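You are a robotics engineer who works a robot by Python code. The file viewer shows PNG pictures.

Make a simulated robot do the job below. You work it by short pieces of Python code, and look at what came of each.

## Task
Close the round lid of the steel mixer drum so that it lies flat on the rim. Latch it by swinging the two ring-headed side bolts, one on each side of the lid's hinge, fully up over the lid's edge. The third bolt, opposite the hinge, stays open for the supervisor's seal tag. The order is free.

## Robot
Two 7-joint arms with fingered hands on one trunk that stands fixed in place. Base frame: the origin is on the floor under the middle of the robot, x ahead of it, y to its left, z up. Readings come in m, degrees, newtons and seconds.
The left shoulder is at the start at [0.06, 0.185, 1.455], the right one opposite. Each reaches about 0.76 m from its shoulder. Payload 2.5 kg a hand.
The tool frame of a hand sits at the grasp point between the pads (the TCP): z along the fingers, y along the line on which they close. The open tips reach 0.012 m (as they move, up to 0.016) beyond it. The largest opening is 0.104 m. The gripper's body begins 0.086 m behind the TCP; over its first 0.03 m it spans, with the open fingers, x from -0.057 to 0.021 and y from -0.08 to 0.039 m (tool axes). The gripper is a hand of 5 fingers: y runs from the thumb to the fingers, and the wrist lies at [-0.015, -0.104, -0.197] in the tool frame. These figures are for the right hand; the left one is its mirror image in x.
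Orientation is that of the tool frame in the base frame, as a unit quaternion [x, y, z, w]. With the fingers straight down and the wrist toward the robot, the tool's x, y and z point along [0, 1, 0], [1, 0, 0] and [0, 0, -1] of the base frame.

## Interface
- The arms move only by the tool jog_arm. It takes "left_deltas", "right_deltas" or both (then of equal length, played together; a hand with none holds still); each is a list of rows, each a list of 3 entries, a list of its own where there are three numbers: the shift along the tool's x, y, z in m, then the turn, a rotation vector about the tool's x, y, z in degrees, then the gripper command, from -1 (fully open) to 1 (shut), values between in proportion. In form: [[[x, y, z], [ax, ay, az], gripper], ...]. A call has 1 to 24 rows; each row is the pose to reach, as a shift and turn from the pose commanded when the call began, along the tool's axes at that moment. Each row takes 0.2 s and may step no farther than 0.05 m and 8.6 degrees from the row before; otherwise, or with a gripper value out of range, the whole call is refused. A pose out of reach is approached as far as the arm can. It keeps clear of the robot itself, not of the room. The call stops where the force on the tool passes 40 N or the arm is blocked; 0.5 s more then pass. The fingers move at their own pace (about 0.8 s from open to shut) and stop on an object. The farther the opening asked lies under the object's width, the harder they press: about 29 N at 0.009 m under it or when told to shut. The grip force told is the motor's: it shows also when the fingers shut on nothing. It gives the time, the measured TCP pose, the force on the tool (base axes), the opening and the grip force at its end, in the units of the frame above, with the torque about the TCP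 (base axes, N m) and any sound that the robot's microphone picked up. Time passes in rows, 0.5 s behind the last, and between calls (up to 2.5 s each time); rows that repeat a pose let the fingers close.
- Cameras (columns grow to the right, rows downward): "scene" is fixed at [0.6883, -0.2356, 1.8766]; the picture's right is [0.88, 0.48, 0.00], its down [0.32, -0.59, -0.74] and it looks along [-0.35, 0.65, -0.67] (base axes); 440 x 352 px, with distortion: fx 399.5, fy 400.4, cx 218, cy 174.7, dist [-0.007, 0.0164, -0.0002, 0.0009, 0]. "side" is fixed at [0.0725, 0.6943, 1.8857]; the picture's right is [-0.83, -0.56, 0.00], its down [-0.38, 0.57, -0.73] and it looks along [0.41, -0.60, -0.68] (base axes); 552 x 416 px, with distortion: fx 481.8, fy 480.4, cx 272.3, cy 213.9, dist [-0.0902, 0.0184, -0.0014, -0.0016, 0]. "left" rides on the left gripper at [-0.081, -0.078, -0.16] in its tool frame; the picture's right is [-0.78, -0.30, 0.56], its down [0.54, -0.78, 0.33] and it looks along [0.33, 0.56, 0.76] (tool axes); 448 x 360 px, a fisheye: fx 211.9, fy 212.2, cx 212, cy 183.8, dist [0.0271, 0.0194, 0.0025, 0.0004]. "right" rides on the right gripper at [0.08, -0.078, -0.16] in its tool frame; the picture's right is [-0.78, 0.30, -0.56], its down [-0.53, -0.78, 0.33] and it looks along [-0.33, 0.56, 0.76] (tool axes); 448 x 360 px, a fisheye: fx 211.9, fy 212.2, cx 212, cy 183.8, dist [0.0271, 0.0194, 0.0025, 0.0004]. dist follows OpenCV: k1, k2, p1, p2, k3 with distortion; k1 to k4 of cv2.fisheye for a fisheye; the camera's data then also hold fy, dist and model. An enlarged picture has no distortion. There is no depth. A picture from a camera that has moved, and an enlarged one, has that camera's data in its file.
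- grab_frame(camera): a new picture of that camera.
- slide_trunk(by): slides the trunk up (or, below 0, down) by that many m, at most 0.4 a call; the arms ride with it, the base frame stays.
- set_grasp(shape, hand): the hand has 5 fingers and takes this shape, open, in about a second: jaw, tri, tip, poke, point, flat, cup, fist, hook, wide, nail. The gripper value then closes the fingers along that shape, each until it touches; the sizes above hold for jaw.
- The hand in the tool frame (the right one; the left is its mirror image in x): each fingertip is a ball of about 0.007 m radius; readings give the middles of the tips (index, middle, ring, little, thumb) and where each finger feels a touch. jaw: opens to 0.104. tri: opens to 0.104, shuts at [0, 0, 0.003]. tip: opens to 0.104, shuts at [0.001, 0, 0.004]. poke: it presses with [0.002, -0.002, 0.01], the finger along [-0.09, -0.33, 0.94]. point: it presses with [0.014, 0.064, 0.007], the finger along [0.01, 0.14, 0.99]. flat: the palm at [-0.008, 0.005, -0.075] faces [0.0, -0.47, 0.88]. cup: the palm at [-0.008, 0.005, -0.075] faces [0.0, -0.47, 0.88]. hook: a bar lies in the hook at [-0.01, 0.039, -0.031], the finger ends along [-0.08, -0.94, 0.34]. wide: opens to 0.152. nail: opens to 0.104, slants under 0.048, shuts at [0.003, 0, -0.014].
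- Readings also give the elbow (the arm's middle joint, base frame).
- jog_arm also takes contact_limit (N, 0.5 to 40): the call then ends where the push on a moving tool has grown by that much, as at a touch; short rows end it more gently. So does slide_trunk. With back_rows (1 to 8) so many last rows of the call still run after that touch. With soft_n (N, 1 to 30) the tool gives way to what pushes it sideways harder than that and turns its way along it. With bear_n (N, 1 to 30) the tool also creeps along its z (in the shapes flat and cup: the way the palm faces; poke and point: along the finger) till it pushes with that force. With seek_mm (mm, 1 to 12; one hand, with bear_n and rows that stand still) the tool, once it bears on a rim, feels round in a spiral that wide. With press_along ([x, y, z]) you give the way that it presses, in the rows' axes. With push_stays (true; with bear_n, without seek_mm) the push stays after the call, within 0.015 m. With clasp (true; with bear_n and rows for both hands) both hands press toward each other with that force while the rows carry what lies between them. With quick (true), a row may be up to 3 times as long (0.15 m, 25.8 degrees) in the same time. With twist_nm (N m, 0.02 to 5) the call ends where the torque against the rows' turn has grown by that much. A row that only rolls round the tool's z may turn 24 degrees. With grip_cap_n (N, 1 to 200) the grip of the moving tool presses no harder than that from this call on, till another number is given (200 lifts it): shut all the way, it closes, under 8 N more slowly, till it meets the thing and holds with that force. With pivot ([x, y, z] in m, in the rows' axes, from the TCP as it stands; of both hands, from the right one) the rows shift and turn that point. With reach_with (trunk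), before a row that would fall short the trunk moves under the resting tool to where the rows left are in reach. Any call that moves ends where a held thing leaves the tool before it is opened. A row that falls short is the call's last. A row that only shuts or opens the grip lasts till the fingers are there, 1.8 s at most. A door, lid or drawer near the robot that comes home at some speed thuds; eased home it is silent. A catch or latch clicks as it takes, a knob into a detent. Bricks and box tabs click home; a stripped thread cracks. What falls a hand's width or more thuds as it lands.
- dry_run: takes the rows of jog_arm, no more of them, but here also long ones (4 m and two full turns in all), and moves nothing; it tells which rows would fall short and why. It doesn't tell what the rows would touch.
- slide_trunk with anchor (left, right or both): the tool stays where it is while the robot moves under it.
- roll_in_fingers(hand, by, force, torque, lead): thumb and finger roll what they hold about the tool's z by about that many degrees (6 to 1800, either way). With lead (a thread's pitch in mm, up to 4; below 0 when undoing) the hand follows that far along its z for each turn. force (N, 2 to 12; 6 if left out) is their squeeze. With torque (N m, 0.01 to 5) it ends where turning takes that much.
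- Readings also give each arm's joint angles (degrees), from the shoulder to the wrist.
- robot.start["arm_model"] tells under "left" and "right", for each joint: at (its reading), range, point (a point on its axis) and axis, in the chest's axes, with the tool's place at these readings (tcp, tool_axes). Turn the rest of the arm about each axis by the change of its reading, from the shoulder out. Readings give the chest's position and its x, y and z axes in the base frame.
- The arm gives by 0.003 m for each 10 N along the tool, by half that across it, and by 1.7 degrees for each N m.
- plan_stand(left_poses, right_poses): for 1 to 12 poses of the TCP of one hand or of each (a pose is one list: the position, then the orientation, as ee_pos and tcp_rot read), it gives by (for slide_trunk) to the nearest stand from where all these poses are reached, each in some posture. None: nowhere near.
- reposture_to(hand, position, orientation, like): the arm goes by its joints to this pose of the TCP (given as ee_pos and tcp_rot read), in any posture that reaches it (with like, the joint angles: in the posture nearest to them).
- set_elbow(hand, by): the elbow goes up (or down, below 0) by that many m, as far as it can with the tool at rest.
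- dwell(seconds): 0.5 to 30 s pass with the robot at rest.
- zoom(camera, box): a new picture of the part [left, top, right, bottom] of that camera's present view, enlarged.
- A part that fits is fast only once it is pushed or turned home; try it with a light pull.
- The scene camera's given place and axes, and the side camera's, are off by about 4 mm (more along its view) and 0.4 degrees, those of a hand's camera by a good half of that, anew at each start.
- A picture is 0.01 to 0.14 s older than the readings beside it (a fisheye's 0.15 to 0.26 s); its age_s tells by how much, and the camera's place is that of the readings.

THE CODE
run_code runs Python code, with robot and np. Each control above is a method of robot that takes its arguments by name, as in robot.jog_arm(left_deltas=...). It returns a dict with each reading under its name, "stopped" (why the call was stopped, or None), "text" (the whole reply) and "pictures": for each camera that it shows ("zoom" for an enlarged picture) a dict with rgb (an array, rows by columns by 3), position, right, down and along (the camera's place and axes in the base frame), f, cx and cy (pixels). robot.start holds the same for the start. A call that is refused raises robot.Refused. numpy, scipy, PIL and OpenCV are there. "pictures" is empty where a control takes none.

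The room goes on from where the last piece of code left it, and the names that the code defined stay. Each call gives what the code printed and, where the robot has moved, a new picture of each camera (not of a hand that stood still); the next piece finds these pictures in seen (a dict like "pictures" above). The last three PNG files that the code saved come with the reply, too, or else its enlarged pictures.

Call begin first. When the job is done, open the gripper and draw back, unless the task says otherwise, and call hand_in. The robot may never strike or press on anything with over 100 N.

Request:
begin()

```text
The code runs in /workdir/runs/start0.
time: 0.0
left_ee_pos: [0.329, 0.4188, 1.5358]
left_tcp_rot: [0.707, 0.708, -0.001, 0.001]
left_wrist_force: [0.0, 0.2, 0.2]
left_wrist_torque: [0.02, -0.01, 0.0]
left_finger_gap: 0.1035
left_finger_force: 0.0
left_shape: jaw
left_fingertips: [[-0.0063, 0.0573, 0.0028], [0.0104, 0.0593, 0.0037], [0.0287, 0.0599, 0.0003], [0.0431, 0.0568, -0.0189], [-0.0005, -0.0588, 0.0019]]
left_joint angles: [9.3, 102.6, 42.4, 88.7, 101.1, -104.0, 7.4]
left_elbow: [0.0625, 0.4454, 1.5282]
right_ee_pos: [0.4424, 0.0019, 1.4856]
right_tcp_rot: [0.707, 0.707, 0.0, 0.0]
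right_wrist_force: [0.0, -0.8, 0.4]
right_wrist_torque: [-0.01, 0.0, 0.0]
right_finger_gap: 0.1033
right_finger_force: 0.1
right_shape: jaw
right_fingertips: [[0.0054, 0.0584, 0.0026], [-0.0108, 0.0593, 0.004], [-0.0274, 0.0593, -0.0001], [-0.0433, 0.0572, -0.0195], [-0.0001, -0.0589, 0.0019]]
right_joint angles: [118.4, 17.7, -76.1, 91.4, -98.1, 101.4, -108.0]
right_elbow: [0.2895, -0.2476, 1.5837]
trunk travel left (down, up): [-0.85, 0.09]
chest position: [0.0015, 0.0005, 1.4539]
chest axes: [[1.0, 0.0, 0.0], [0.0, 1.0, 0.0], [0.0, 0.0, 1.0]]
at 0 s; pictures: scene, right, left, side
```

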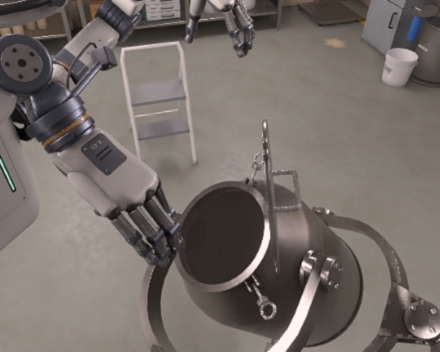

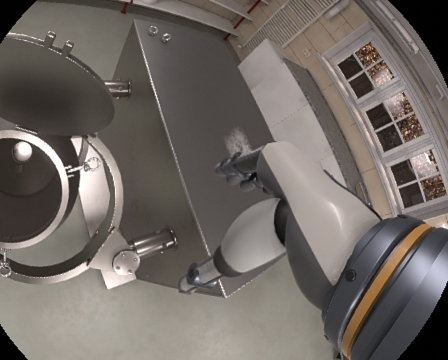

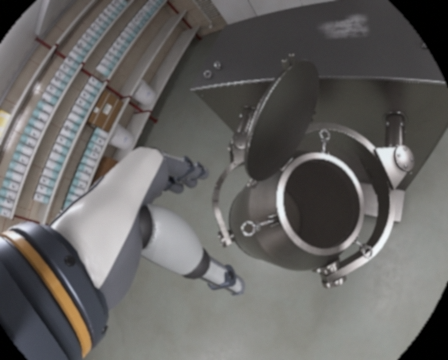

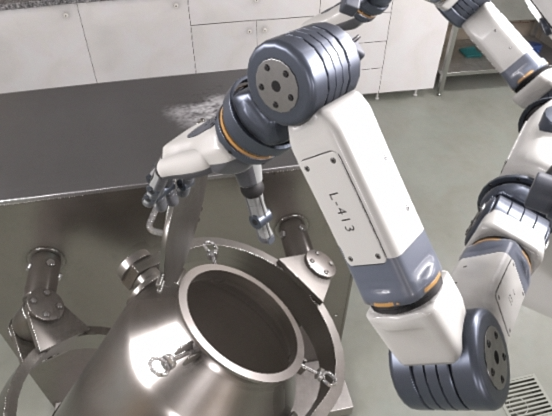

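```python
import numpy as np, cv2, pickle
from PIL import Image
S=robot.start
print(S.keys())
for k,v in S['pictures'].items():
    print(k,{a:(b if a!='rgb' else b.shape) for a,b in v.items()})
print(S['arm_model'])
Z={}
Z['scene0']=robot.zoom(camera='scene',box=[150,110,350,340])['pictures']['zoom']
Z['side0']=robot.zoom(camera='side',box=[110,170,370,410])['pictures']['zoom']
Z['left0']=robot.zoom(camera='left',box=[200,40,420,300])['pictures']['zoom']
for k,v in Z.items():
    print(k,{a:(b if a!='rgb' else b.shape) for a,b in v.items()})
```

```text
dict_keys(['stopped', 'text', 'time', 'left_ee_pos', 'left_tcp_rot', 'left_wrist_force', 'left_wrist_torque', 'left_finger_gap', 'left_finger_force', 'left_shape', 'left_fingertips', 'left_joint angles', 'left_elbow', 'right_ee_pos', 'right_tcp_rot', 'right_wrist_force', 'right_wrist_torque', 'right_finger_gap', 'right_finger_force', 'right_shape', 'right_fingertips', 'right_joint angles', 'right_elbow', 'trunk travel left (down, up)', 'chest position', 'chest axes', 'pictures', 'arm_model'])
scene {'position': array([ 0.6883, -0.2356,  1.8766]), 'right': array([0.8779, 0.4788, 0.    ]), 'down': array([ 0.3217, -0.5899, -0.7406]), 'along': array([-0.3546,  0.6502, -0.6719]), 'f': 399.5, 'cx': 218.0, 'cy': 174.7, 'fy': 400.4, 'dist': array([-0.007 ,  0.0164, -0.0002,  0.0009,  0.    ]), 'model': 'radial', 'age_s': 0.046, 'rgb': (352, 440, 3)}
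right {'position': array([0.3649, 0.0847, 1.6431]), 'right': array([ 0.2962, -0.776 ,  0.5569]), 'down': array([-0.7765, -0.5352, -0.3327]), 'along': array([ 0.5562, -0.3338, -0.761 ]), 'f': 211.9, 'cx': 212.0, 'cy': 183.8, 'fy': 212.2, 'dist': array([0.0271, 0.0194, 0.0025, 0.0004]), 'model': 'fisheye', 'age_s': 0.171, 'rgb': (360, 448, 3)}
left {'position': array([0.2504, 0.3378, 1.6954]), 'right': array([-0.2932, -0.7784, -0.555 ]), 'down': array([-0.7786,  0.5314, -0.334 ]), 'along': array([ 0.5549,  0.3341, -0.7618]), 'f': 211.9, 'cx': 212.0, 'cy': 183.8, 'fy': 212.2, 'dist': array([0.0271, 0.0194, 0.0025, 0.0004]), 'model': 'fisheye', 'age_s': 0.245, 'rgb': (360, 448, 3)}
side {'position': array([0.0725, 0.6943, 1.8857]), 'right': array([-0.8266, -0.5627,  0.    ]), 'down': array([-0.3849,  0.5654, -0.7295]), 'along': array([ 0.4105, -0.603 , -0.684 ]), 'f': 481.8, 'cx': 272.3, 'cy': 213.9, 'fy': 480.4, 'dist': array([-0.0902,  0.0184, -0.0014, -0.0016,  0.    ]), 'model': 'radial', 'age_s': 0.036, 'rgb': (416, 552, 3)}
{'left': {'at': [9.26, 102.57, 42.36, 88.67, 101.11, -104.02, 7.43], 'range': [[-66.0, 170.0], [-23.0, 147.0], [-147.0, 147.0], [2.0, 144.0], [-164.0, 164.0], [-115.0, 115.0], [-172.0, 172.0]], 'point': [[0.06, 0.1262, 0.0], [0.06, 0.185, 0.0], [0.0571, 0.2641, 0.0174], [0.063, 0.4456, 0.0734], [0.1138, 0.4549, 0.1416], [0.2239, 0.433, 0.2782], [0.257, 0.433, 0.2343]], 'axis': [[0.0, -1.0, 0.0], [0.987, 0.0, 0.1609], [0.035, -0.976, -0.2148], [0.781, 0.1608, -0.6034], [-0.6225, 0.1239, -0.7727], [-0.1019, -0.9918, -0.0769], [-0.6021, 0.0, 0.7985]], 'slides': [False, False, False, False, False, False, False], 'tcp': [0.3284, 0.4179, 0.081], 'tool_axes': [[-0.0013, 1.0, -0.001], [1.0, 0.0013, 0.0003], [0.0003, -0.001, -1.0]]}, 'right': {'at': [118.37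, 17.68, -76.09, 91.44, -98.07, 101.37, -108.03], 'range': [[-66.0, 170.0], [-23.0, 147.0], [-147.0, 147.0], [2.0, 144.0], [-164.0, 164.0], [-115.0, 115.0], [-172.0, 172.0]], 'point': [[0.06, -0.1262, 0.0], [0.06, -0.185, 0.0], [0.1279, -0.2096, 0.0367], [0.2892, -0.2485, 0.1293], [0.3164, -0.1765, 0.1668], [0.3383, -0.0117, 0.2269], [0.3714, -0.0117, 0.183]], 'axis': [[0.0, -1.0, 0.0], [0.4752, 0.0, -0.8799], [0.8384, -0.3036, 0.4527], [-0.5255, -0.2291, 0.8194], [0.1239, 0.9322, 0.3401], [-0.7597, 0.3096, -0.5719], [0.6015, 0.0001, -0.7989]], 'slides': [False, False, False, False, False, False, False], 'tcp': [0.4426, 0.0033, 0.0296], 'tool_axes': [[0.0, 1.0, 0.0001], [1.0, 0.0, -0.0004], [-0.0004, 0.0001, -1.0]]}}
scene0 {'position': array([ 0.6883, -0.2356,  1.8766]), 'right': array([0.8779, 0.4788, 0.    ]), 'down': array([ 0.3217, -0.5899, -0.7406]), 'along': array([-0.3546,  0.6502, -0.6719]), 'f': 609.9, 'cx': 171.2, 'cy': 98.5, 'age_s': 0.046, 'rgb': (351, 440, 3)}
side0 {'position': array([0.0725, 0.6943, 1.8857]), 'right': array([-0.8266, -0.5627,  0.    ]), 'down': array([-0.3849,  0.5654, -0.7295]), 'along': array([ 0.4105, -0.603 , -0.684 ]), 'f': 816.0, 'cx': 332.1, 'cy': 75.1, 'age_s': 0.036, 'rgb': (417, 552, 3)}
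left0 {'position': array([0.2504, 0.3378, 1.6954]), 'right': array([-0.2932, -0.7784, -0.555 ]), 'down': array([-0.7786,  0.5314, -0.334 ]), 'along': array([ 0.5549,  0.3341, -0.7618]), 'f': 220.5, 'cx': 45.8, 'cy': 255.5, 'age_s': 0.245, 'rgb': (448, 448, 3)}
at 0 s; pictures: 002_zoom.png, 003_zoom.png, 004_zoom.png
```

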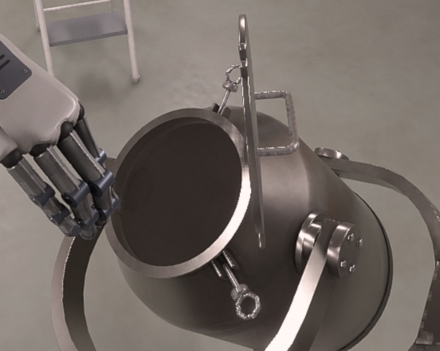

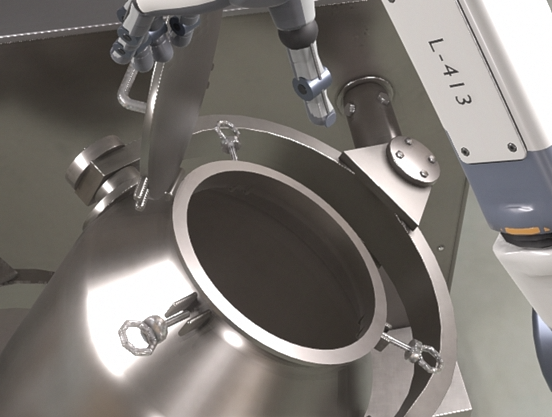

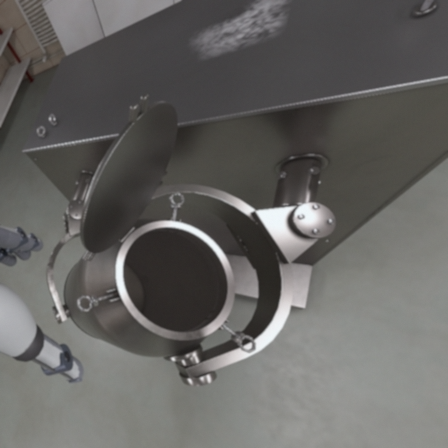

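```python
from scipy.spatial.transform import Rotation as R
from scipy.optimize import least_squares
np.set_printoptions(precision=4,suppress=True,linewidth=150)
def zoom(cam,box):
    return robot.zoom(camera=cam,box=box)['pictures']['zoom']
def save(p,name,scale=2,grid=True):
    im=cv2.resize(p['rgb'],None,fx=scale,fy=scale,interpolation=cv2.INTER_CUBIC)
    Image.fromarray(im).save(name)
def proj(p,X):
    X=np.atleast_2d(X)-p['position']
    x=X@p['right'];y=X@p['down'];z=X@p['along']
    a=x/z;b=y/z
    fy=p.get('fy',p['f'])
    if 'dist' in p and p.get('model')=='fisheye':
        r=np.hypot(x,y);th=np.arctan2(r,z);k=p['dist']
        td=th*(1+k[0]*th**2+k[1]*th**4+k[2]*th**6+k[3]*th**8)
        a=x/r*td;b=y/r*td
    elif 'dist' in p:
        k1,k2,p1,p2,k3=p['dist'];r2=a*a+b*b
        s=1+k1*r2+k2*r2**2+k3*r2**3
        a,b=a*s+2*p1*a*b+p2*(r2+2*a*a), b*s+p1*(r2+2*b*b)+2*p2*a*b
    return np.c_[p['f']*a+p['cx'],fy*b+p['cy']]
def ray(p,uv):
    uv=np.array(uv,float);fy=p.get('fy',p['f'])
    K=np.array([[p['f'],0,p['cx']],[0,fy,p['cy']],[0,0,1]])
    if 'dist' in p and p.get('model')=='fisheye':
        a,b=cv2.fisheye.undistortPoints(uv.reshape(1,1,2),K,p['dist']).ravel()
    elif 'dist' in p:
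        a,b=cv2.undistortPoints(uv.reshape(1,1,2),K,p['dist']).ravel()
    else:
        a=(uv[0]-p['cx'])/p['f'];b=(uv[1]-p['cy'])/fy
    d=a*p['right']+b*p['down']+p['along']
    return d/np.linalg.norm(d)
def tri(obs):
    A=np.zeros((3,3));b=np.zeros(3)
    for p,uv in obs:
        d=ray(p,uv);M=np.eye(3)-np.outer(d,d);A+=M;b+=M@p['position']
    X=np.linalg.solve(A,b)
    return X,[np.round(proj(p,X)[0]-uv,1).tolist() for p,uv in obs]
Z['scene1']=zoom('scene',[170,110,310,222])
Z['scene2']=zoom('scene',[170,215,310,327])
Z['right1']=zoom('right',[0,20,150,280])
for k in ['scene1','scene2','right1']: save(Z[k],k+'.png')
```

```text
at 0 s; pictures: scene1.png, scene2.png, right1.png
```

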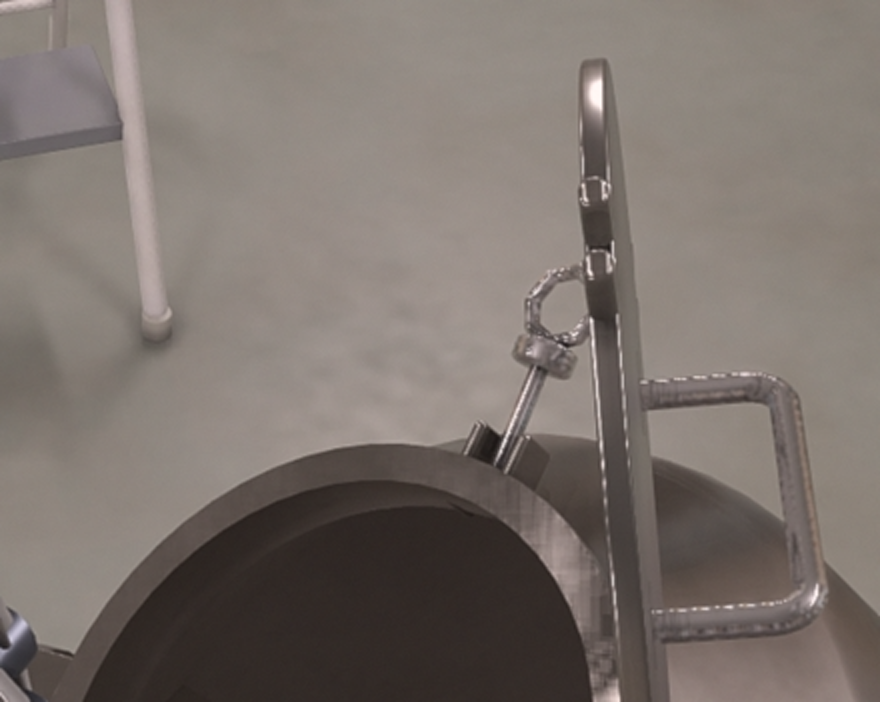

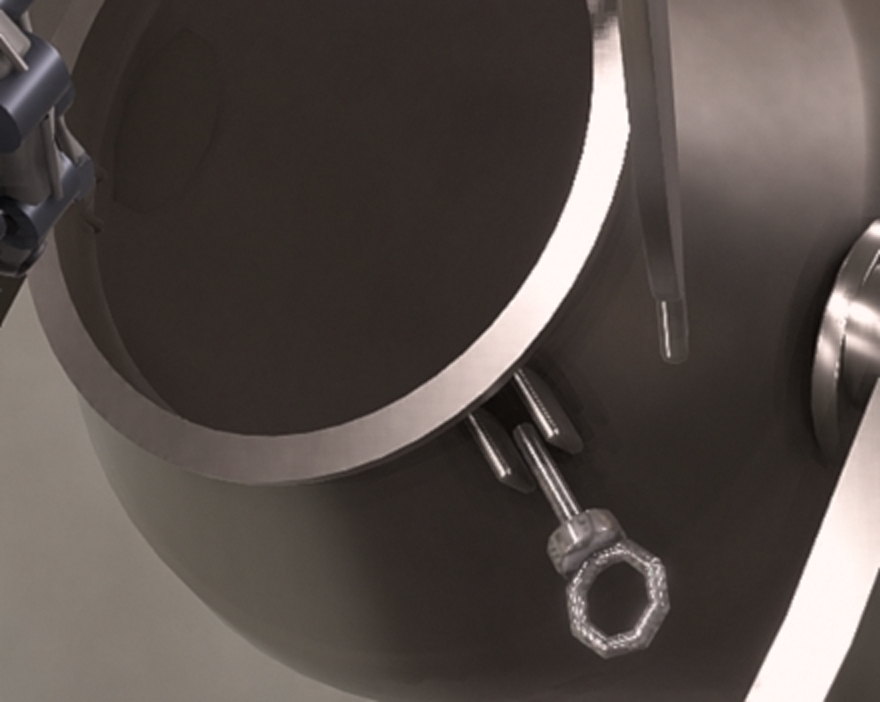

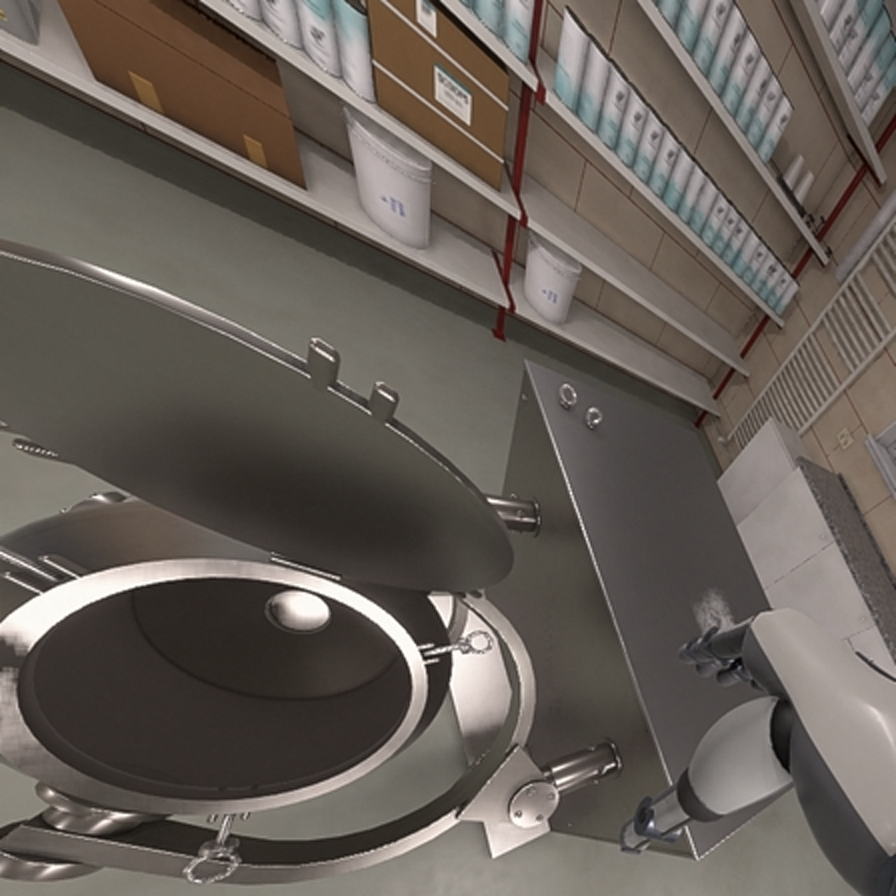

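```python
Z['side1']=zoom('side',[130,160,250,300])
Z['side2']=zoom('side',[135,255,350,410])
Z['left1']=zoom('left',[232,115,382,270])
for k in ['side1','side2','left1']: save(Z[k],k+'.png'); print(Z[k]['rgb'].shape)
```

```text
(417, 552, 3)
(417, 552, 3)
(448, 448, 3)
at 0 s; pictures: side1.png, side2.png, left1.png
```

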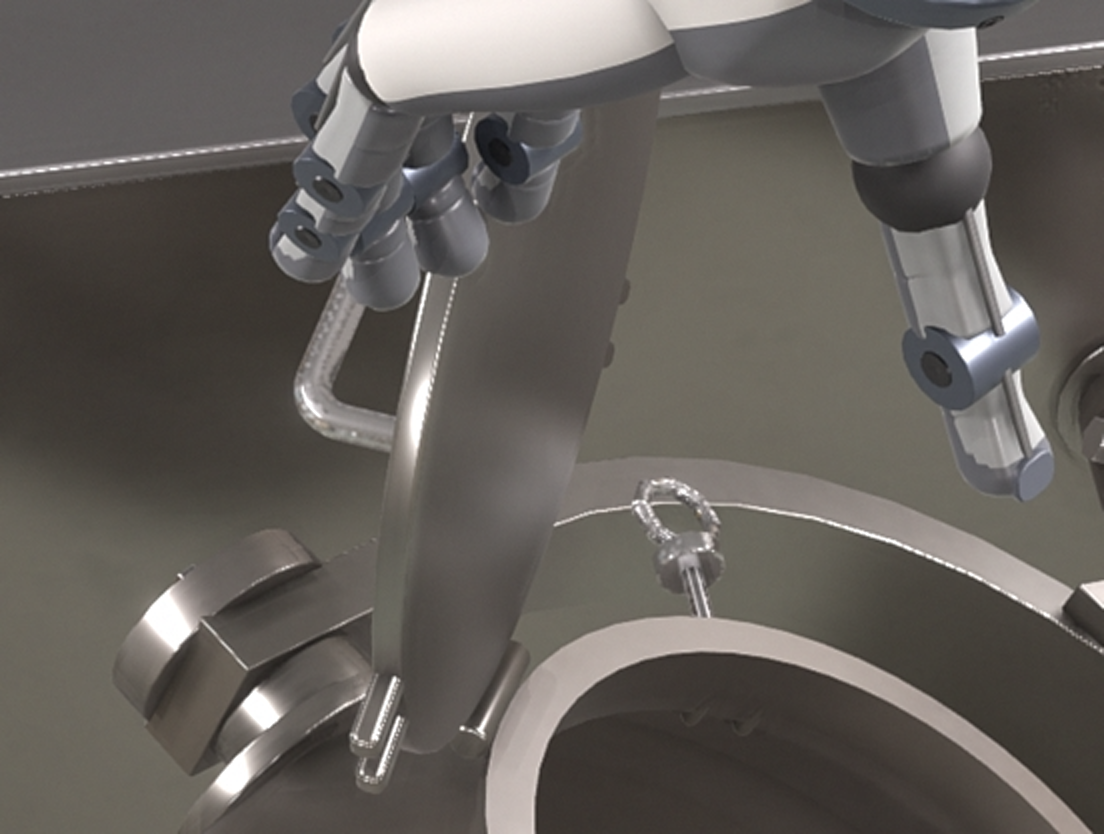

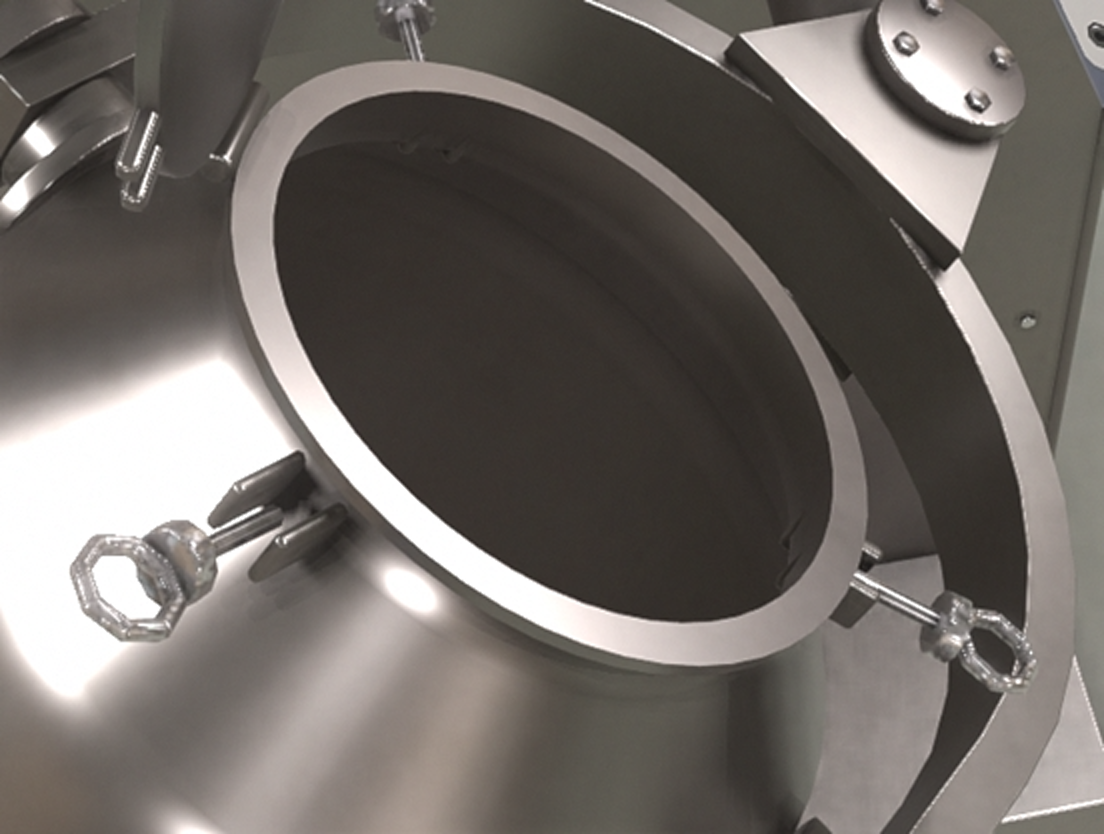

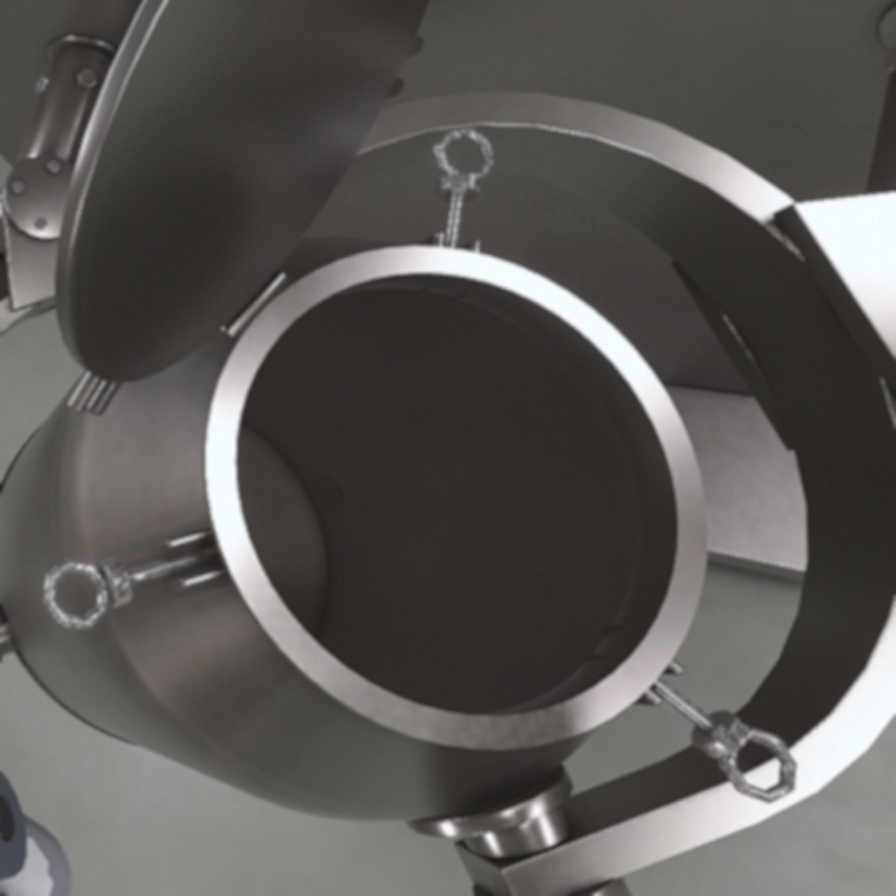

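```python
def P2(k,u,v,s=2): return (Z[k],np.array([(u+0.5)/s-0.5,(v+0.5)/s-0.5]))
pts={}
def T(name,*obs):
    X,res=tri(obs);pts[name]=X;print(name,X,res)
T('ringL',P2('scene1',563,305),P2('side2',125,587),P2('left1',77,595))
T('ringR',P2('scene2',617,598),P2('side1',676,515),P2('left1',464,154),P2('right1',478,641))
T('ring3',P2('side2',996,650),P2('left1',759,765),P2('right1',212,866))
T('nutL',P2('scene1',545,356),P2('side2',177,561),P2('left1',118,585))
T('nutR',P2('scene2',586,541),P2('side1',689,562),P2('left1',459,184))
T('nut3',P2('side2',947,626),P2('left1',718,735))
T('hingeL',P2('side1',468,739),P2('left1',229,331),P2('right1',272,556))
T('hingeR',P2('side1',518,652),P2('left1',282,276),P2('right1',340,576))
T('handle_low',P2('side1',315,405),P2('scene1',808,608))
# rim
rim_out={'side2':[(231,215),(262,118),(330,71),(420,61),(560,101),(700,192),(800,315),(855,430),(868,510),(840,595),(770,652),(690,665),(560,634),(430,555),(330,452),(258,330)],
'left1':[(206,470),(232,350),(300,278),(410,244),(520,267),(620,336),(690,440),(707,540),(675,650),(590,725),(490,749),(380,723),(280,650),(225,560)],
'scene2':[(40,320),(90,400),(170,463),(260,484),(380,457),(490,386),(570,285),(628,140)],
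'scene1':[(75,655),(160,545),(270,470),(390,444),(480,465),(560,520)],
'right1':[(0,620),(100,572),(210,559),(320,577),(400,620),(427,680),(400,745),(320,792),(210,812),(100,798),(20,755)]}
rim_in={'side2':[(274,215),(300,143),(350,104),(425,91),(560,128),(690,213),(780,325),(825,420),(832,490),(805,570),(750,612),(685,622),(560,588),(440,510),(350,410),(290,300)],
'left1':[(237,460),(262,365),(325,300),(420,274),(520,298),(610,365),(665,460),(677,540),(645,630),(575,692),(490,715),(390,692),(300,625),(252,545)],
'scene2':[(58,255),(100,350),(180,413),(270,436),(380,410),(480,335),(555,225),(592,70)],
'scene1':[(88,695),(170,575),(280,502),(385,481),(480,505),(555,580),(590,690)],
'right1':[(20,680),(60,620),(130,591),(220,579),(320,598),(390,640),(411,685),(385,740),(310,782),(210,799),(110,784),(45,740)]}
def nrm(a,b): return np.array([np.sin(a)*np.cos(b),np.sin(a)*np.sin(b),np.cos(a)])
def res(q,per=False):
    c=q[:3];n=nrm(q[3],q[4]);o=[];d={}
    for D,r in((rim_out,q[5]),(rim_in,q[6])):
        for k,l in D.items():
            for uv in l:
                p,u=P2(k,*uv);dd=ray(p,u);t=(c-p['position'])@n/(dd@n)
                o.append(np.linalg.norm(p['position']+t*dd-c)-r);d.setdefault(k,[]).append(o[-1])
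    return d if per else np.array(o)
s=least_squares(res,[0.45,0.2,1.25,0.4,3.14,0.12,0.1])
print(s.x,nrm(*s.x[3:5]),np.degrees(s.x[3:5]),np.std(s.fun))
for k,v in res(s.x,True).items(): print(k,np.round(np.array(v)*1000,1))
```

```text
ringL [0.4143 0.4906 1.2348] [[3.8, -1.5], [3.1, 0.4], [1.3, 0.5]]
ringR [0.5812 0.1844 1.1237] [[6.9, -2.8], [-0.1, 0.8], [2.2, -1.4], [-0.3, 1.0]]
ring3 [0.239  0.2558 1.0131] [[-3.2, 1.7], [2.8, -1.1], [-1.3, 0.7]]
nutL [0.4143 0.472  1.2215] [[2.1, -1.0], [2.4, 1.1], [0.5, -0.4]]
nutR [0.5632 0.198  1.1225] [[5.4, -1.8], [0.6, 0.3], [3.0, 0.4]]
nut3 [0.2556 0.2664 1.0332] [[-2.7, -0.2], [2.3, 1.3]]
hingeL [0.5105 0.3541 1.221 ] [[-1.8, 0.1], [0.2, -0.9], [-0.6, 0.5]]
hingeR [0.5304 0.314  1.2081] [[-3.5, 0.2], [0.5, -2.0], [-1.1, 1.0]]
handle_low [0.5735 0.3236 1.2976] [[12.2, 3.0], [11.0, -3.4]]
[0.4032 0.2993 1.1419 0.641  4.0801 0.135  0.1182] [-0.3534 -0.4824  0.8015] [ 36.7247 233.7751] 0.0030644324747599104
side2 [ 0.9  0.4 -0.1 -0.   0.7  3.7  0.2  0.8  1.3 -0.7 -0.1  0.6  1.   0.9 -0.  -0.2  1.4  0.9  0.7  0.6 -0.1  2.8  1.3  2.7  1.5  1.   1.5  1.3 -0.5
 -1.4 -2.3 -0.5]
left1 [ 2.7  2.4  1.1 -0.2 -3.2 -5.1 -4.1 -4.4 -3.8 -2.9 -0.1  1.5  3.4  3.2  2.8  1.4  0.2 -1.6 -4.7 -5.6 -4.8 -3.2 -3.9 -2.5  0.7  2.1  3.6  3.6]
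scene2 [ 6.   3.5  3.2  2.4 -0.2 -1.2 -2.8 -2.8  7.5  5.6  2.7  2.4  0.8 -1.4 -2.7 -3.2]
scene1 [ 6.1  3.9  1.8 -0.7 -3.5 -4.2  6.3  5.   1.9  0.1 -0.9 -2.6 -3.2]
right1 [-1.5 -1.3  0.5  3.1  7.6  3.6  1.  -3.5 -5.1 -7.1 -8.9 -3.1 -1.1 -1.7 -0.2 -1.3  1.5  3.2 -0.4 -4.  -2.7 -2.6 -5.2]
at 0 s; pictures: none, as the robot has not moved
```

```python
def camname(k):
    for c in ['scene','side','left','right']:
        if k.startswith(c): return c
def corr(p,d):
    # d: 3 shift in camera axes, 3 rot in camera axes
    M=np.c_[p['right'],p['down'],p['along']]
    q=dict(p);q['position']=p['position']+M@d[:3]
    M2=M@R.from_rotvec(d[3:6]).as_matrix()
    q['right'],q['down'],q['along']=M2.T
    return q
cams=['scene','side','left','right']
obs={'ringL':[('scene1',563,305),('side2',125,587),('left1',77,595)],
'ringR':[('scene2',617,598),('side1',676,515),('left1',464,154),('right1',478,641)],
'ring3':[('side2',996,650),('left1',759,765),('right1',212,866)],
'nutL':[('scene1',545,356),('side2',177,561),('left1',118,585)],
'nutR':[('scene2',586,541),('side1',689,562),('left1',459,184)],
'nut3':[('side2',947,626),('left1',718,735)],
'hingeL':[('side1',468,739),('left1',229,331),('right1',272,556)],
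'hingeR':[('side1',518,652),('left1',282,276),('right1',340,576)],
'lug3L':[('scene1',595,187),('right1',322,345),('left0',145,97,1)],
'lug3R':[('scene1',600,259),('right1',385,389),('left0',133,107,1)],
}
obs['lug3L'][2]=('left0',133,107,1);obs['lug3R'][2]=('left0',145,97,1)
names=list(obs)
X0=np.array([tri([P2(*o) for o in obs[k]])[0] for k in names])
def resBA(q,verbose=False):
    D={c:q[7+6*i:13+6*i] for i,c in enumerate(cams)}
    X=q[31:].reshape(-1,3)
    c=q[:3];n=nrm(q[3],q[4]);o=[]
    for DD,r in((rim_out,q[5]),(rim_in,q[6])):
        for k,l in DD.items():
            p=corr(Z[k],D[camname(k)]);e=[]
            for uv in l:
                _,u=P2(k,*uv);dd=ray(p,u);t=(c-p['position'])@n/(dd@n)
                e.append((np.linalg.norm(p['position']+t*dd-c)-r))
            o+=list(np.array(e)/0.0012)
            if verbose: print(k,np.round(np.array(e)*1000,1))
    for i,k in enumerate(names):
        for ob in obs[k]:
            p,u=P2(*ob);p=corr(p,D[camname(ob[0])])
            e=(proj(p,X[i])[0]-u)/p['f']*np.linalg.norm(X[i]-p['position'])
            o+=list(e/0.001)
            if verbose: print(k,ob[0],np.round(e*1000,1))
    for c in cams:
        s=1 if c in('scene','side') else 0.55
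        o+=list(D[c]/(s*np.array([.003,.003,.005,.005,.005,.005])))
    return np.array(o)
q0=np.r_[s.x,np.zeros(24),X0.ravel()]
b=least_squares(resBA,q0,loss='soft_l1')
resBA(b.x,True)
print(b.x[:7],nrm(*b.x[3:5]))
CD={c:b.x[7+6*i:13+6*i] for i,c in enumerate(cams)}
for c in cams: print(c,CD[c][:3]*1000,np.degrees(CD[c][3:]))
pts={k:x for k,x in zip(names,b.x[31:].reshape(-1,3))}
C=b.x[:3];N=nrm(*b.x[3:5])
hm=(pts['hingeL']+pts['hingeR'])/2
E1=hm-C;E1-=N*(E1@N);E1/=np.linalg.norm(E1);E2=np.cross(N,E1)
DR=np.c_[E1,E2,N]
print(DR)
for k in names:
    l=DR.T@(pts[k]-C);print(k,pts[k],l,np.hypot(*l[:2]),np.degrees(np.arctan2(l[1],l[0])))
```

```text
side2 [ 0.7  0.3 -0.3 -0.4 -0.1  2.4 -1.  -0.2  0.6 -1.1 -0.4  0.4  0.8  0.6 -0.4 -0.5]
left1 [ 0.4  1.2  1.2  1.7  0.1 -0.6  1.   0.5 -0.1 -1.   0.2  0.3  1.1  0.7]
scene2 [-0.2 -1.5 -0.2  0.5 -0.3  0.2 -0.3  0.5]
scene1 [ 0.1 -0.2 -0.  -0.3 -1.7 -1.2]
right1 [ 0.6 -1.1 -1.1 -0.   4.   0.8  0.7 -1.  -0.7 -2.  -4.2]
side2 [ 1.   0.5  0.3  0.  -1.1  1.4 -0.1  1.5  0.6  0.4  1.   0.9 -1.  -2.  -2.8 -1. ]
left1 [ 0.1 -0.3 -0.1 -0.1 -1.6 -1.3 -0.2  1.1 -0.7 -1.   0.7  0.5  0.9  0.7]
scene2 [ 0.8  0.2 -1.   0.5  0.7  0.1 -0.1  0.2]
scene1 [-0.   0.6  0.1  0.4  1.1  0.5  0.2]
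right1 [-0.   0.2 -1.9 -2.2 -4.9 -2.5  0.1 -1.  -1.7  1.5  2.2 -0.9]
ringL scene1 [ 0.6 -0. ]
ringL side2 [1.1 0.1]
ringL left1 [-0.4 -0.1]
ringR scene2 [ 0.4 -0.7]
ringR side1 [0.5 0. ]
ringR left1 [-0.4  0.5]
ringR right1 [1.2 0.3]
ring3 side2 [0.9 0.1]
ring3 left1 [0.2 0.1]
ring3 right1 [-0.1 -0.7]
nutL scene1 [-0.7  0.2]
nutL side2 [0.6 0.4]
nutL left1 [-1.7 -1.2]
nutR scene2 [0.4 0.1]
nutR side1 [ 0.2 -1.5]
nutR left1 [0.  1.6]
nut3 side2 [0. 0.]
nut3 left1 [-0. -0.]
hingeL side1 [ 0.8 -0.5]
hingeL left1 [-1.   1.4]
hingeL right1 [ 0.3 -0.1]
hingeR side1 [-0.6 -0.6]
hingeR left1 [-0.7 -0.2]
hingeR right1 [-0.2  1.6]
lug3L scene1 [ 0.5 -0.1]
lug3L right1 [-0.3  0.4]
lug3L left0 [-0.1 -0.4]
lug3R scene1 [-0.5  0.5]
lug3R right1 [-0.2  0.2]
lug3R left0 [-0.9 -0.5]
[0.4058 0.3001 1.139  0.6403 4.0774 0.1354 0.1188] [-0.3544 -0.481   0.8019]
scene [1.7238 0.5594 4.0732] [-0.0832  0.2798 -0.27  ]
side [-0.419   2.01    1.1957] [ 0.0413 -0.13    0.1042]
left [-0.5158 -2.92   -1.78  ] [-0.1315  0.0634 -0.0856]
right [-0.5481  1.5364 -1.2429] [-0.055   0.0091  0.0894]
[[ 0.8203 -0.4489 -0.3544]
 [ 0.2517  0.8398 -0.481 ]
 [ 0.5135  0.3053  0.8019]]
ringL [0.4178 0.4919 1.2316] [ 0.1057  0.184  -0.0222] 0.21218817038880408 60.12711630051837
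ringR [0.5837 0.185  1.1222] [ 0.1083 -0.1816 -0.0211] 0.21145228680474348 -59.18798120083669
ring3 [0.2391 0.2558 1.0135] [-0.2124 -0.0007 -0.0202] 0.21237817712735801 -179.820227014994
nutL [0.418  0.4734 1.2186] [ 0.0945  0.1644 -0.0238] 0.18958907942134387 60.10633063275247
nutR [0.5669 0.1985 1.1217] [ 0.0977 -0.1629 -0.0221] 0.18994861857806208 -59.06181394991307
nut3 [0.2579 0.2636 1.0244] [-0.1894  0.0008 -0.0219] 0.18936648349352658 179.75136586295778
hingeL [0.5107 0.3546 1.2207] [0.1417 0.0237 0.0021] 0.1437025739664011 9.473904971665851
hingeR [0.5314 0.3142 1.2072] [ 0.1416 -0.0237  0.0034] 0.1435445214586428 -9.484432681358978
lug3L [0.5153 0.2456 1.4909] [0.2568 0.0126 0.2696] 0.2571204421601492 2.8008290362269395
lug3R [0.5247 0.2263 1.4842] [ 0.2562 -0.0099  0.2702] 0.25636470086864444 -2.2071480446888314
at 0 s; pictures: none, as the robot has not moved
```

```python
def PC(k,u,v,s=2):
    p,uv=P2(k,u,v,s);return corr(p,CD[camname(k)]),uv
def loc(X): return (np.array(X)-C)@DR
def wor(l): return C+np.array(l)@DR.T
H=np.array([0.1417,0,0.003])
def lid2loc(p,ang):
    # p: drum-local coordinates with the lid shut; ang in degrees open
    return H+R.from_rotvec([0,np.radians(ang),0]).apply(np.array(p)-H)
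def loc2lid(l,ang): return H+R.from_rotvec([0,-np.radians(ang),0]).apply(np.array(l)-H)
X,r=tri([PC('side1',313,403),PC('scene1',778,390)]);print('handle L corner',X,r,loc(X),loc2lid(loc(X),112))
def hitplane(o,pt,n):
    p,uv=o;d=ray(p,uv);t=(pt-p['position'])@n/(d@n);return p['position']+t*d
yl=loc(X)[1]
for nm,o,y in [('Lcorner',PC('scene1',778,390),yl),('Lfoot',PC('scene1',643,393),yl),('Rcorner',PC('scene1',806,612),-yl),('Rfoot',PC('scene1',655,625),-yl),('Lleg side',PC('side1',390,436),yl)]:
    x=hitplane(o,wor([0,y,0]),E2);print(nm,x,loc(x),loc2lid(loc(x),112))
print(loc2lid(loc(pts['lug3L']),112))
def overlay(k,curves,name,scale=2,p=None):
    if p is None: p=corr(Z[k],CD[camname(k)])
    im=cv2.resize(p['rgb'],None,fx=scale,fy=scale,interpolation=cv2.INTER_CUBIC)
    cols=[(255,0,0),(0,255,0),(0,128,255),(255,255,0),(255,0,255),(0,255,255)]
    for i,c in enumerate(curves):
        uv=(proj(p,c)+0.5)*scale-0.5
        for u in uv:
            if np.all(np.abs(u)<5000): cv2.circle(im,(int(round(u[0])),int(round(u[1]))),1 if len(uv)>8 else 3,cols[i%6],-1)
    Image.fromarray(im).save(name)
th=np.linspace(0,2*np.pi,120)
def circ(r,z): return np.c_[r*np.cos(th),r*np.sin(th),z+0*th]
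cur=[wor(circ(0.1354,0)),wor(lid2loc(circ(0.1354,0.0),112)),wor(lid2loc(circ(0.1354,0.01),112))]
overlay('scene0',cur,'a.png');overlay('left0',cur,'b.png');overlay('right1',cur,'c.png')
```

```text
handle L corner [0.5418 0.3578 1.3454] [[-0.5, -0.1], [-0.4, 0.1]] [0.2321 0.0505 0.0896] [0.0276 0.0505 0.0544]
Lcorner [0.542  0.3579 1.3456] [0.2324 0.0505 0.0896] [0.0275 0.0505 0.0546]
Lfoot [0.5044 0.3387 1.3429] [0.1953 0.0505 0.1101] [0.0224 0.0505 0.0126]
Rcorner [0.5864 0.2552 1.3626] [ 0.2517 -0.0505  0.1369] [-0.0236 -0.0505  0.0548]
Rfoot [0.5491 0.2385 1.3535] [ 0.2121 -0.0505  0.1508] [-0.0218 -0.0505  0.0129]
Lleg side [0.5221 0.3502 1.3374] [0.2099 0.0505 0.0938] [0.0319 0.0505 0.0322]
[-0.1486  0.0126  0.0099]
at 0 s; pictures: a.png, b.png, c.png
```

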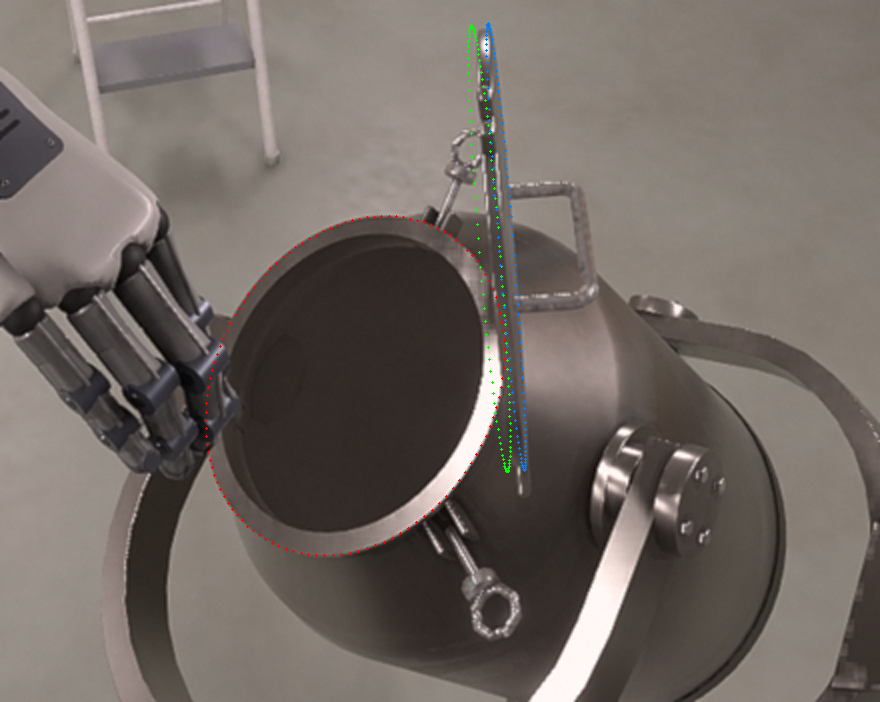

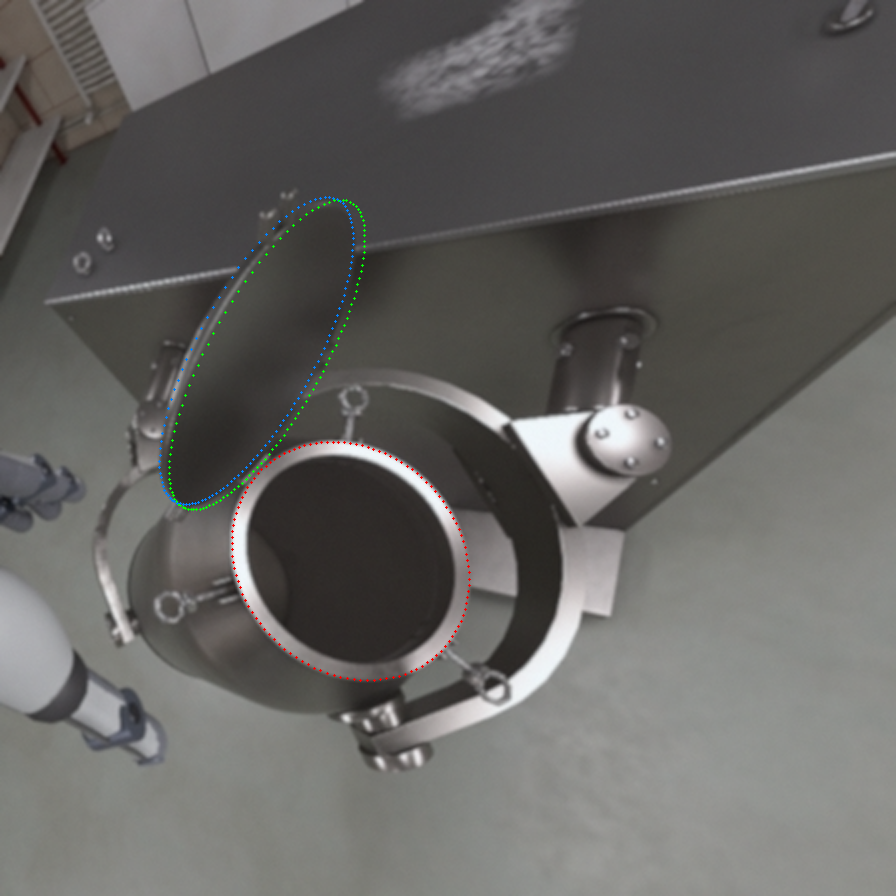

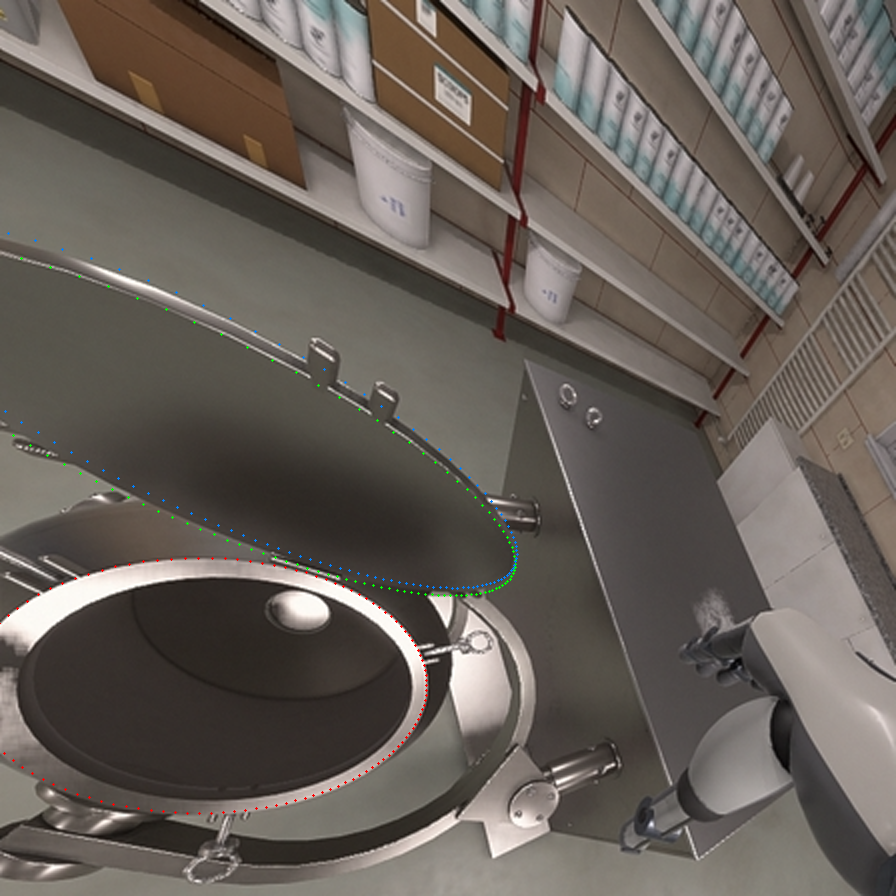

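```python
from scipy.spatial.transform import Slerp
last=dict(S)
def upd(r):
    for k,v in r.items():
        if k!='pictures': last[k]=v
    return r
def pose(h): return np.array(last[h+'_ee_pos']),R.from_quat(last[h+'_tcp_rot'])
def rel(h,poses,grips,base=None):
    p0,R0=base if base is not None else pose(h)
    if np.isscalar(grips): grips=[grips]*len(poses)
    return [[R0.inv().apply(p-p0).tolist(),np.degrees((R0.inv()*Q).as_rotvec()).tolist(),float(g)] for (p,Q),g in zip(poses,grips)]
def interp(a,b,ds=0.03,da=6,n=None):
    if n is None: n=int(max(1,np.ceil(max(np.linalg.norm(b[0]-a[0])/ds,np.degrees((a[1].inv()*b[1]).magnitude())/da))))
    sl=Slerp([0,1],R.concatenate([a[1],b[1]]))
    return [(a[0]+(b[0]-a[0])*t,sl(t)) for t in np.arange(1,n+1)/n]
def show(r,h):
    print('t',r.get('time'),'stopped:',r['stopped'])
    print(' pos',np.array(r[h+'_ee_pos']),'loc',loc(r[h+'_ee_pos']),'F',r[h+'_wrist_force'],'T',r[h+'_wrist_torque'],'gap',r[h+'_finger_gap'],'gf',r[h+'_finger_force'])
    print(' q',r[h+'_joint angles'],'elbow',r[h+'_elbow'])
    for l in r['text'].split('\n'):
        if not any(l.startswith(x) for x in ['time','left_ee','left_tcp','left_wrist','left_finger_','left_fingertips','left_shape','left_joint','left_elbow','right_ee','right_tcp','right_wrist','right_finger_','right_fingertips','right_shape','right_joint','right_elbow','chest','trunk']): print('  |',l)
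def run(h,poses,g,base=None,**kw):
    r=upd(robot.jog_arm(**{h+'_deltas':rel(h,poses,g,base)},**kw));show(r,h);return r
def goto(h,tgt,g,ds=0.03,da=6,**kw):
    ps=interp(pose(h),tgt,ds,da)
    for i in range(0,len(ps),24):
        r=run(h,ps[i:i+24],g,**kw)
        if r['stopped']: break
    print(' err mm',np.round((pose(h)[0]-tgt[0])*1000,1),'deg',round(np.degrees((pose(h)[1].inv()*tgt[1]).magnitude()),2))
    return r
def dry(h,poses,g=-1):
    r=robot.dry_run(**{h+'_deltas':rel(h,poses,g)});print(r['text']);return r
def frame(y,z):
    z=np.array(z,float);z/=np.linalg.norm(z);y=np.array(y,float);y=y-z*(y@z);y/=np.linalg.norm(y)
    return R.from_matrix(np.c_[np.cross(y,z),y,z])
RD=R.from_matrix(DR)
def lidpose(p,Q,ang):
    return wor(lid2loc(p,ang)),RD*R.from_rotvec([0,np.radians(ang),0])*Q
def edge(r,ang,phi=105,z=0.0075):
    u=np.array([np.cos(np.radians(phi)),np.sin(np.radians(phi)),0])
    return lidpose(u*r+[0,0,z],frame([0,0,1],-u),ang)
A0=113
ps=[edge(0.2,A0),edge(0.112,A0)]+[edge(0.112,a) for a in range(105,15,-10)]
dry('left',ps)
print(edge(0.2,A0)[0])
```

```text
every row is in reach
left fingertips at the last pose, as now bent (base frame): [[0.319, 0.325, 1.283], [0.332, 0.334, 1.287], [0.342, 0.348, 1.292], [0.34, 0.371, 1.297], [0.319, 0.368, 1.174]]
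[0.4372 0.4318 1.4555]
at 0 s; pictures: scene, side
```

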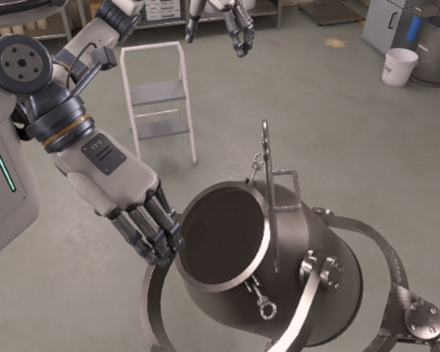

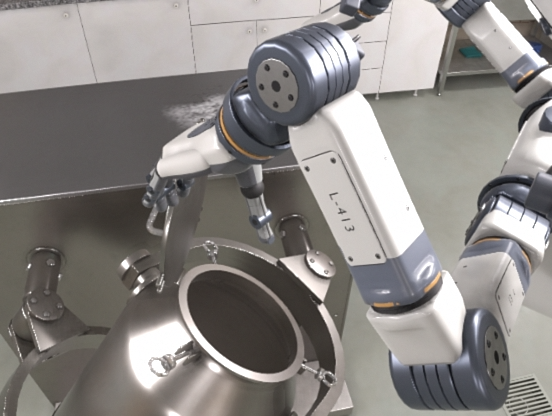

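```python
r=goto('left',edge(0.2,A0),-1)
def lidcurves(a): return [wor(circ(0.1354,0)),wor(lid2loc(circ(0.1354,0.003),a)),wor(lid2loc(circ(0.1354,0.012),a))]
def fresh(cam):
    return corr(robot.grab_frame(camera=cam)['pictures'][cam],CD[cam])
overlay(None,lidcurves(A0),'a.png',p=fresh('left'))
```

```text
t 2.7 stopped: None
 pos [0.4377 0.4317 1.4566] loc [0.2224 0.1932 0.1801] F [-0.1, 0.0, 0.5] T [0.0, 0.02, 0.01] gap 0.1035 gf 0.1
 q [8.6, 65.5, 42.8, 87.4, 96.7, -76.9, 29.1] elbow [0.0881, 0.4361, 1.3618]
  | left joints allow a turn about the tool's z of: [80.0, -120.0]
 err mm [ 0.5 -0.1  1.1] deg 0.24
at 3 s; pictures: scene, left, side, a.png
```

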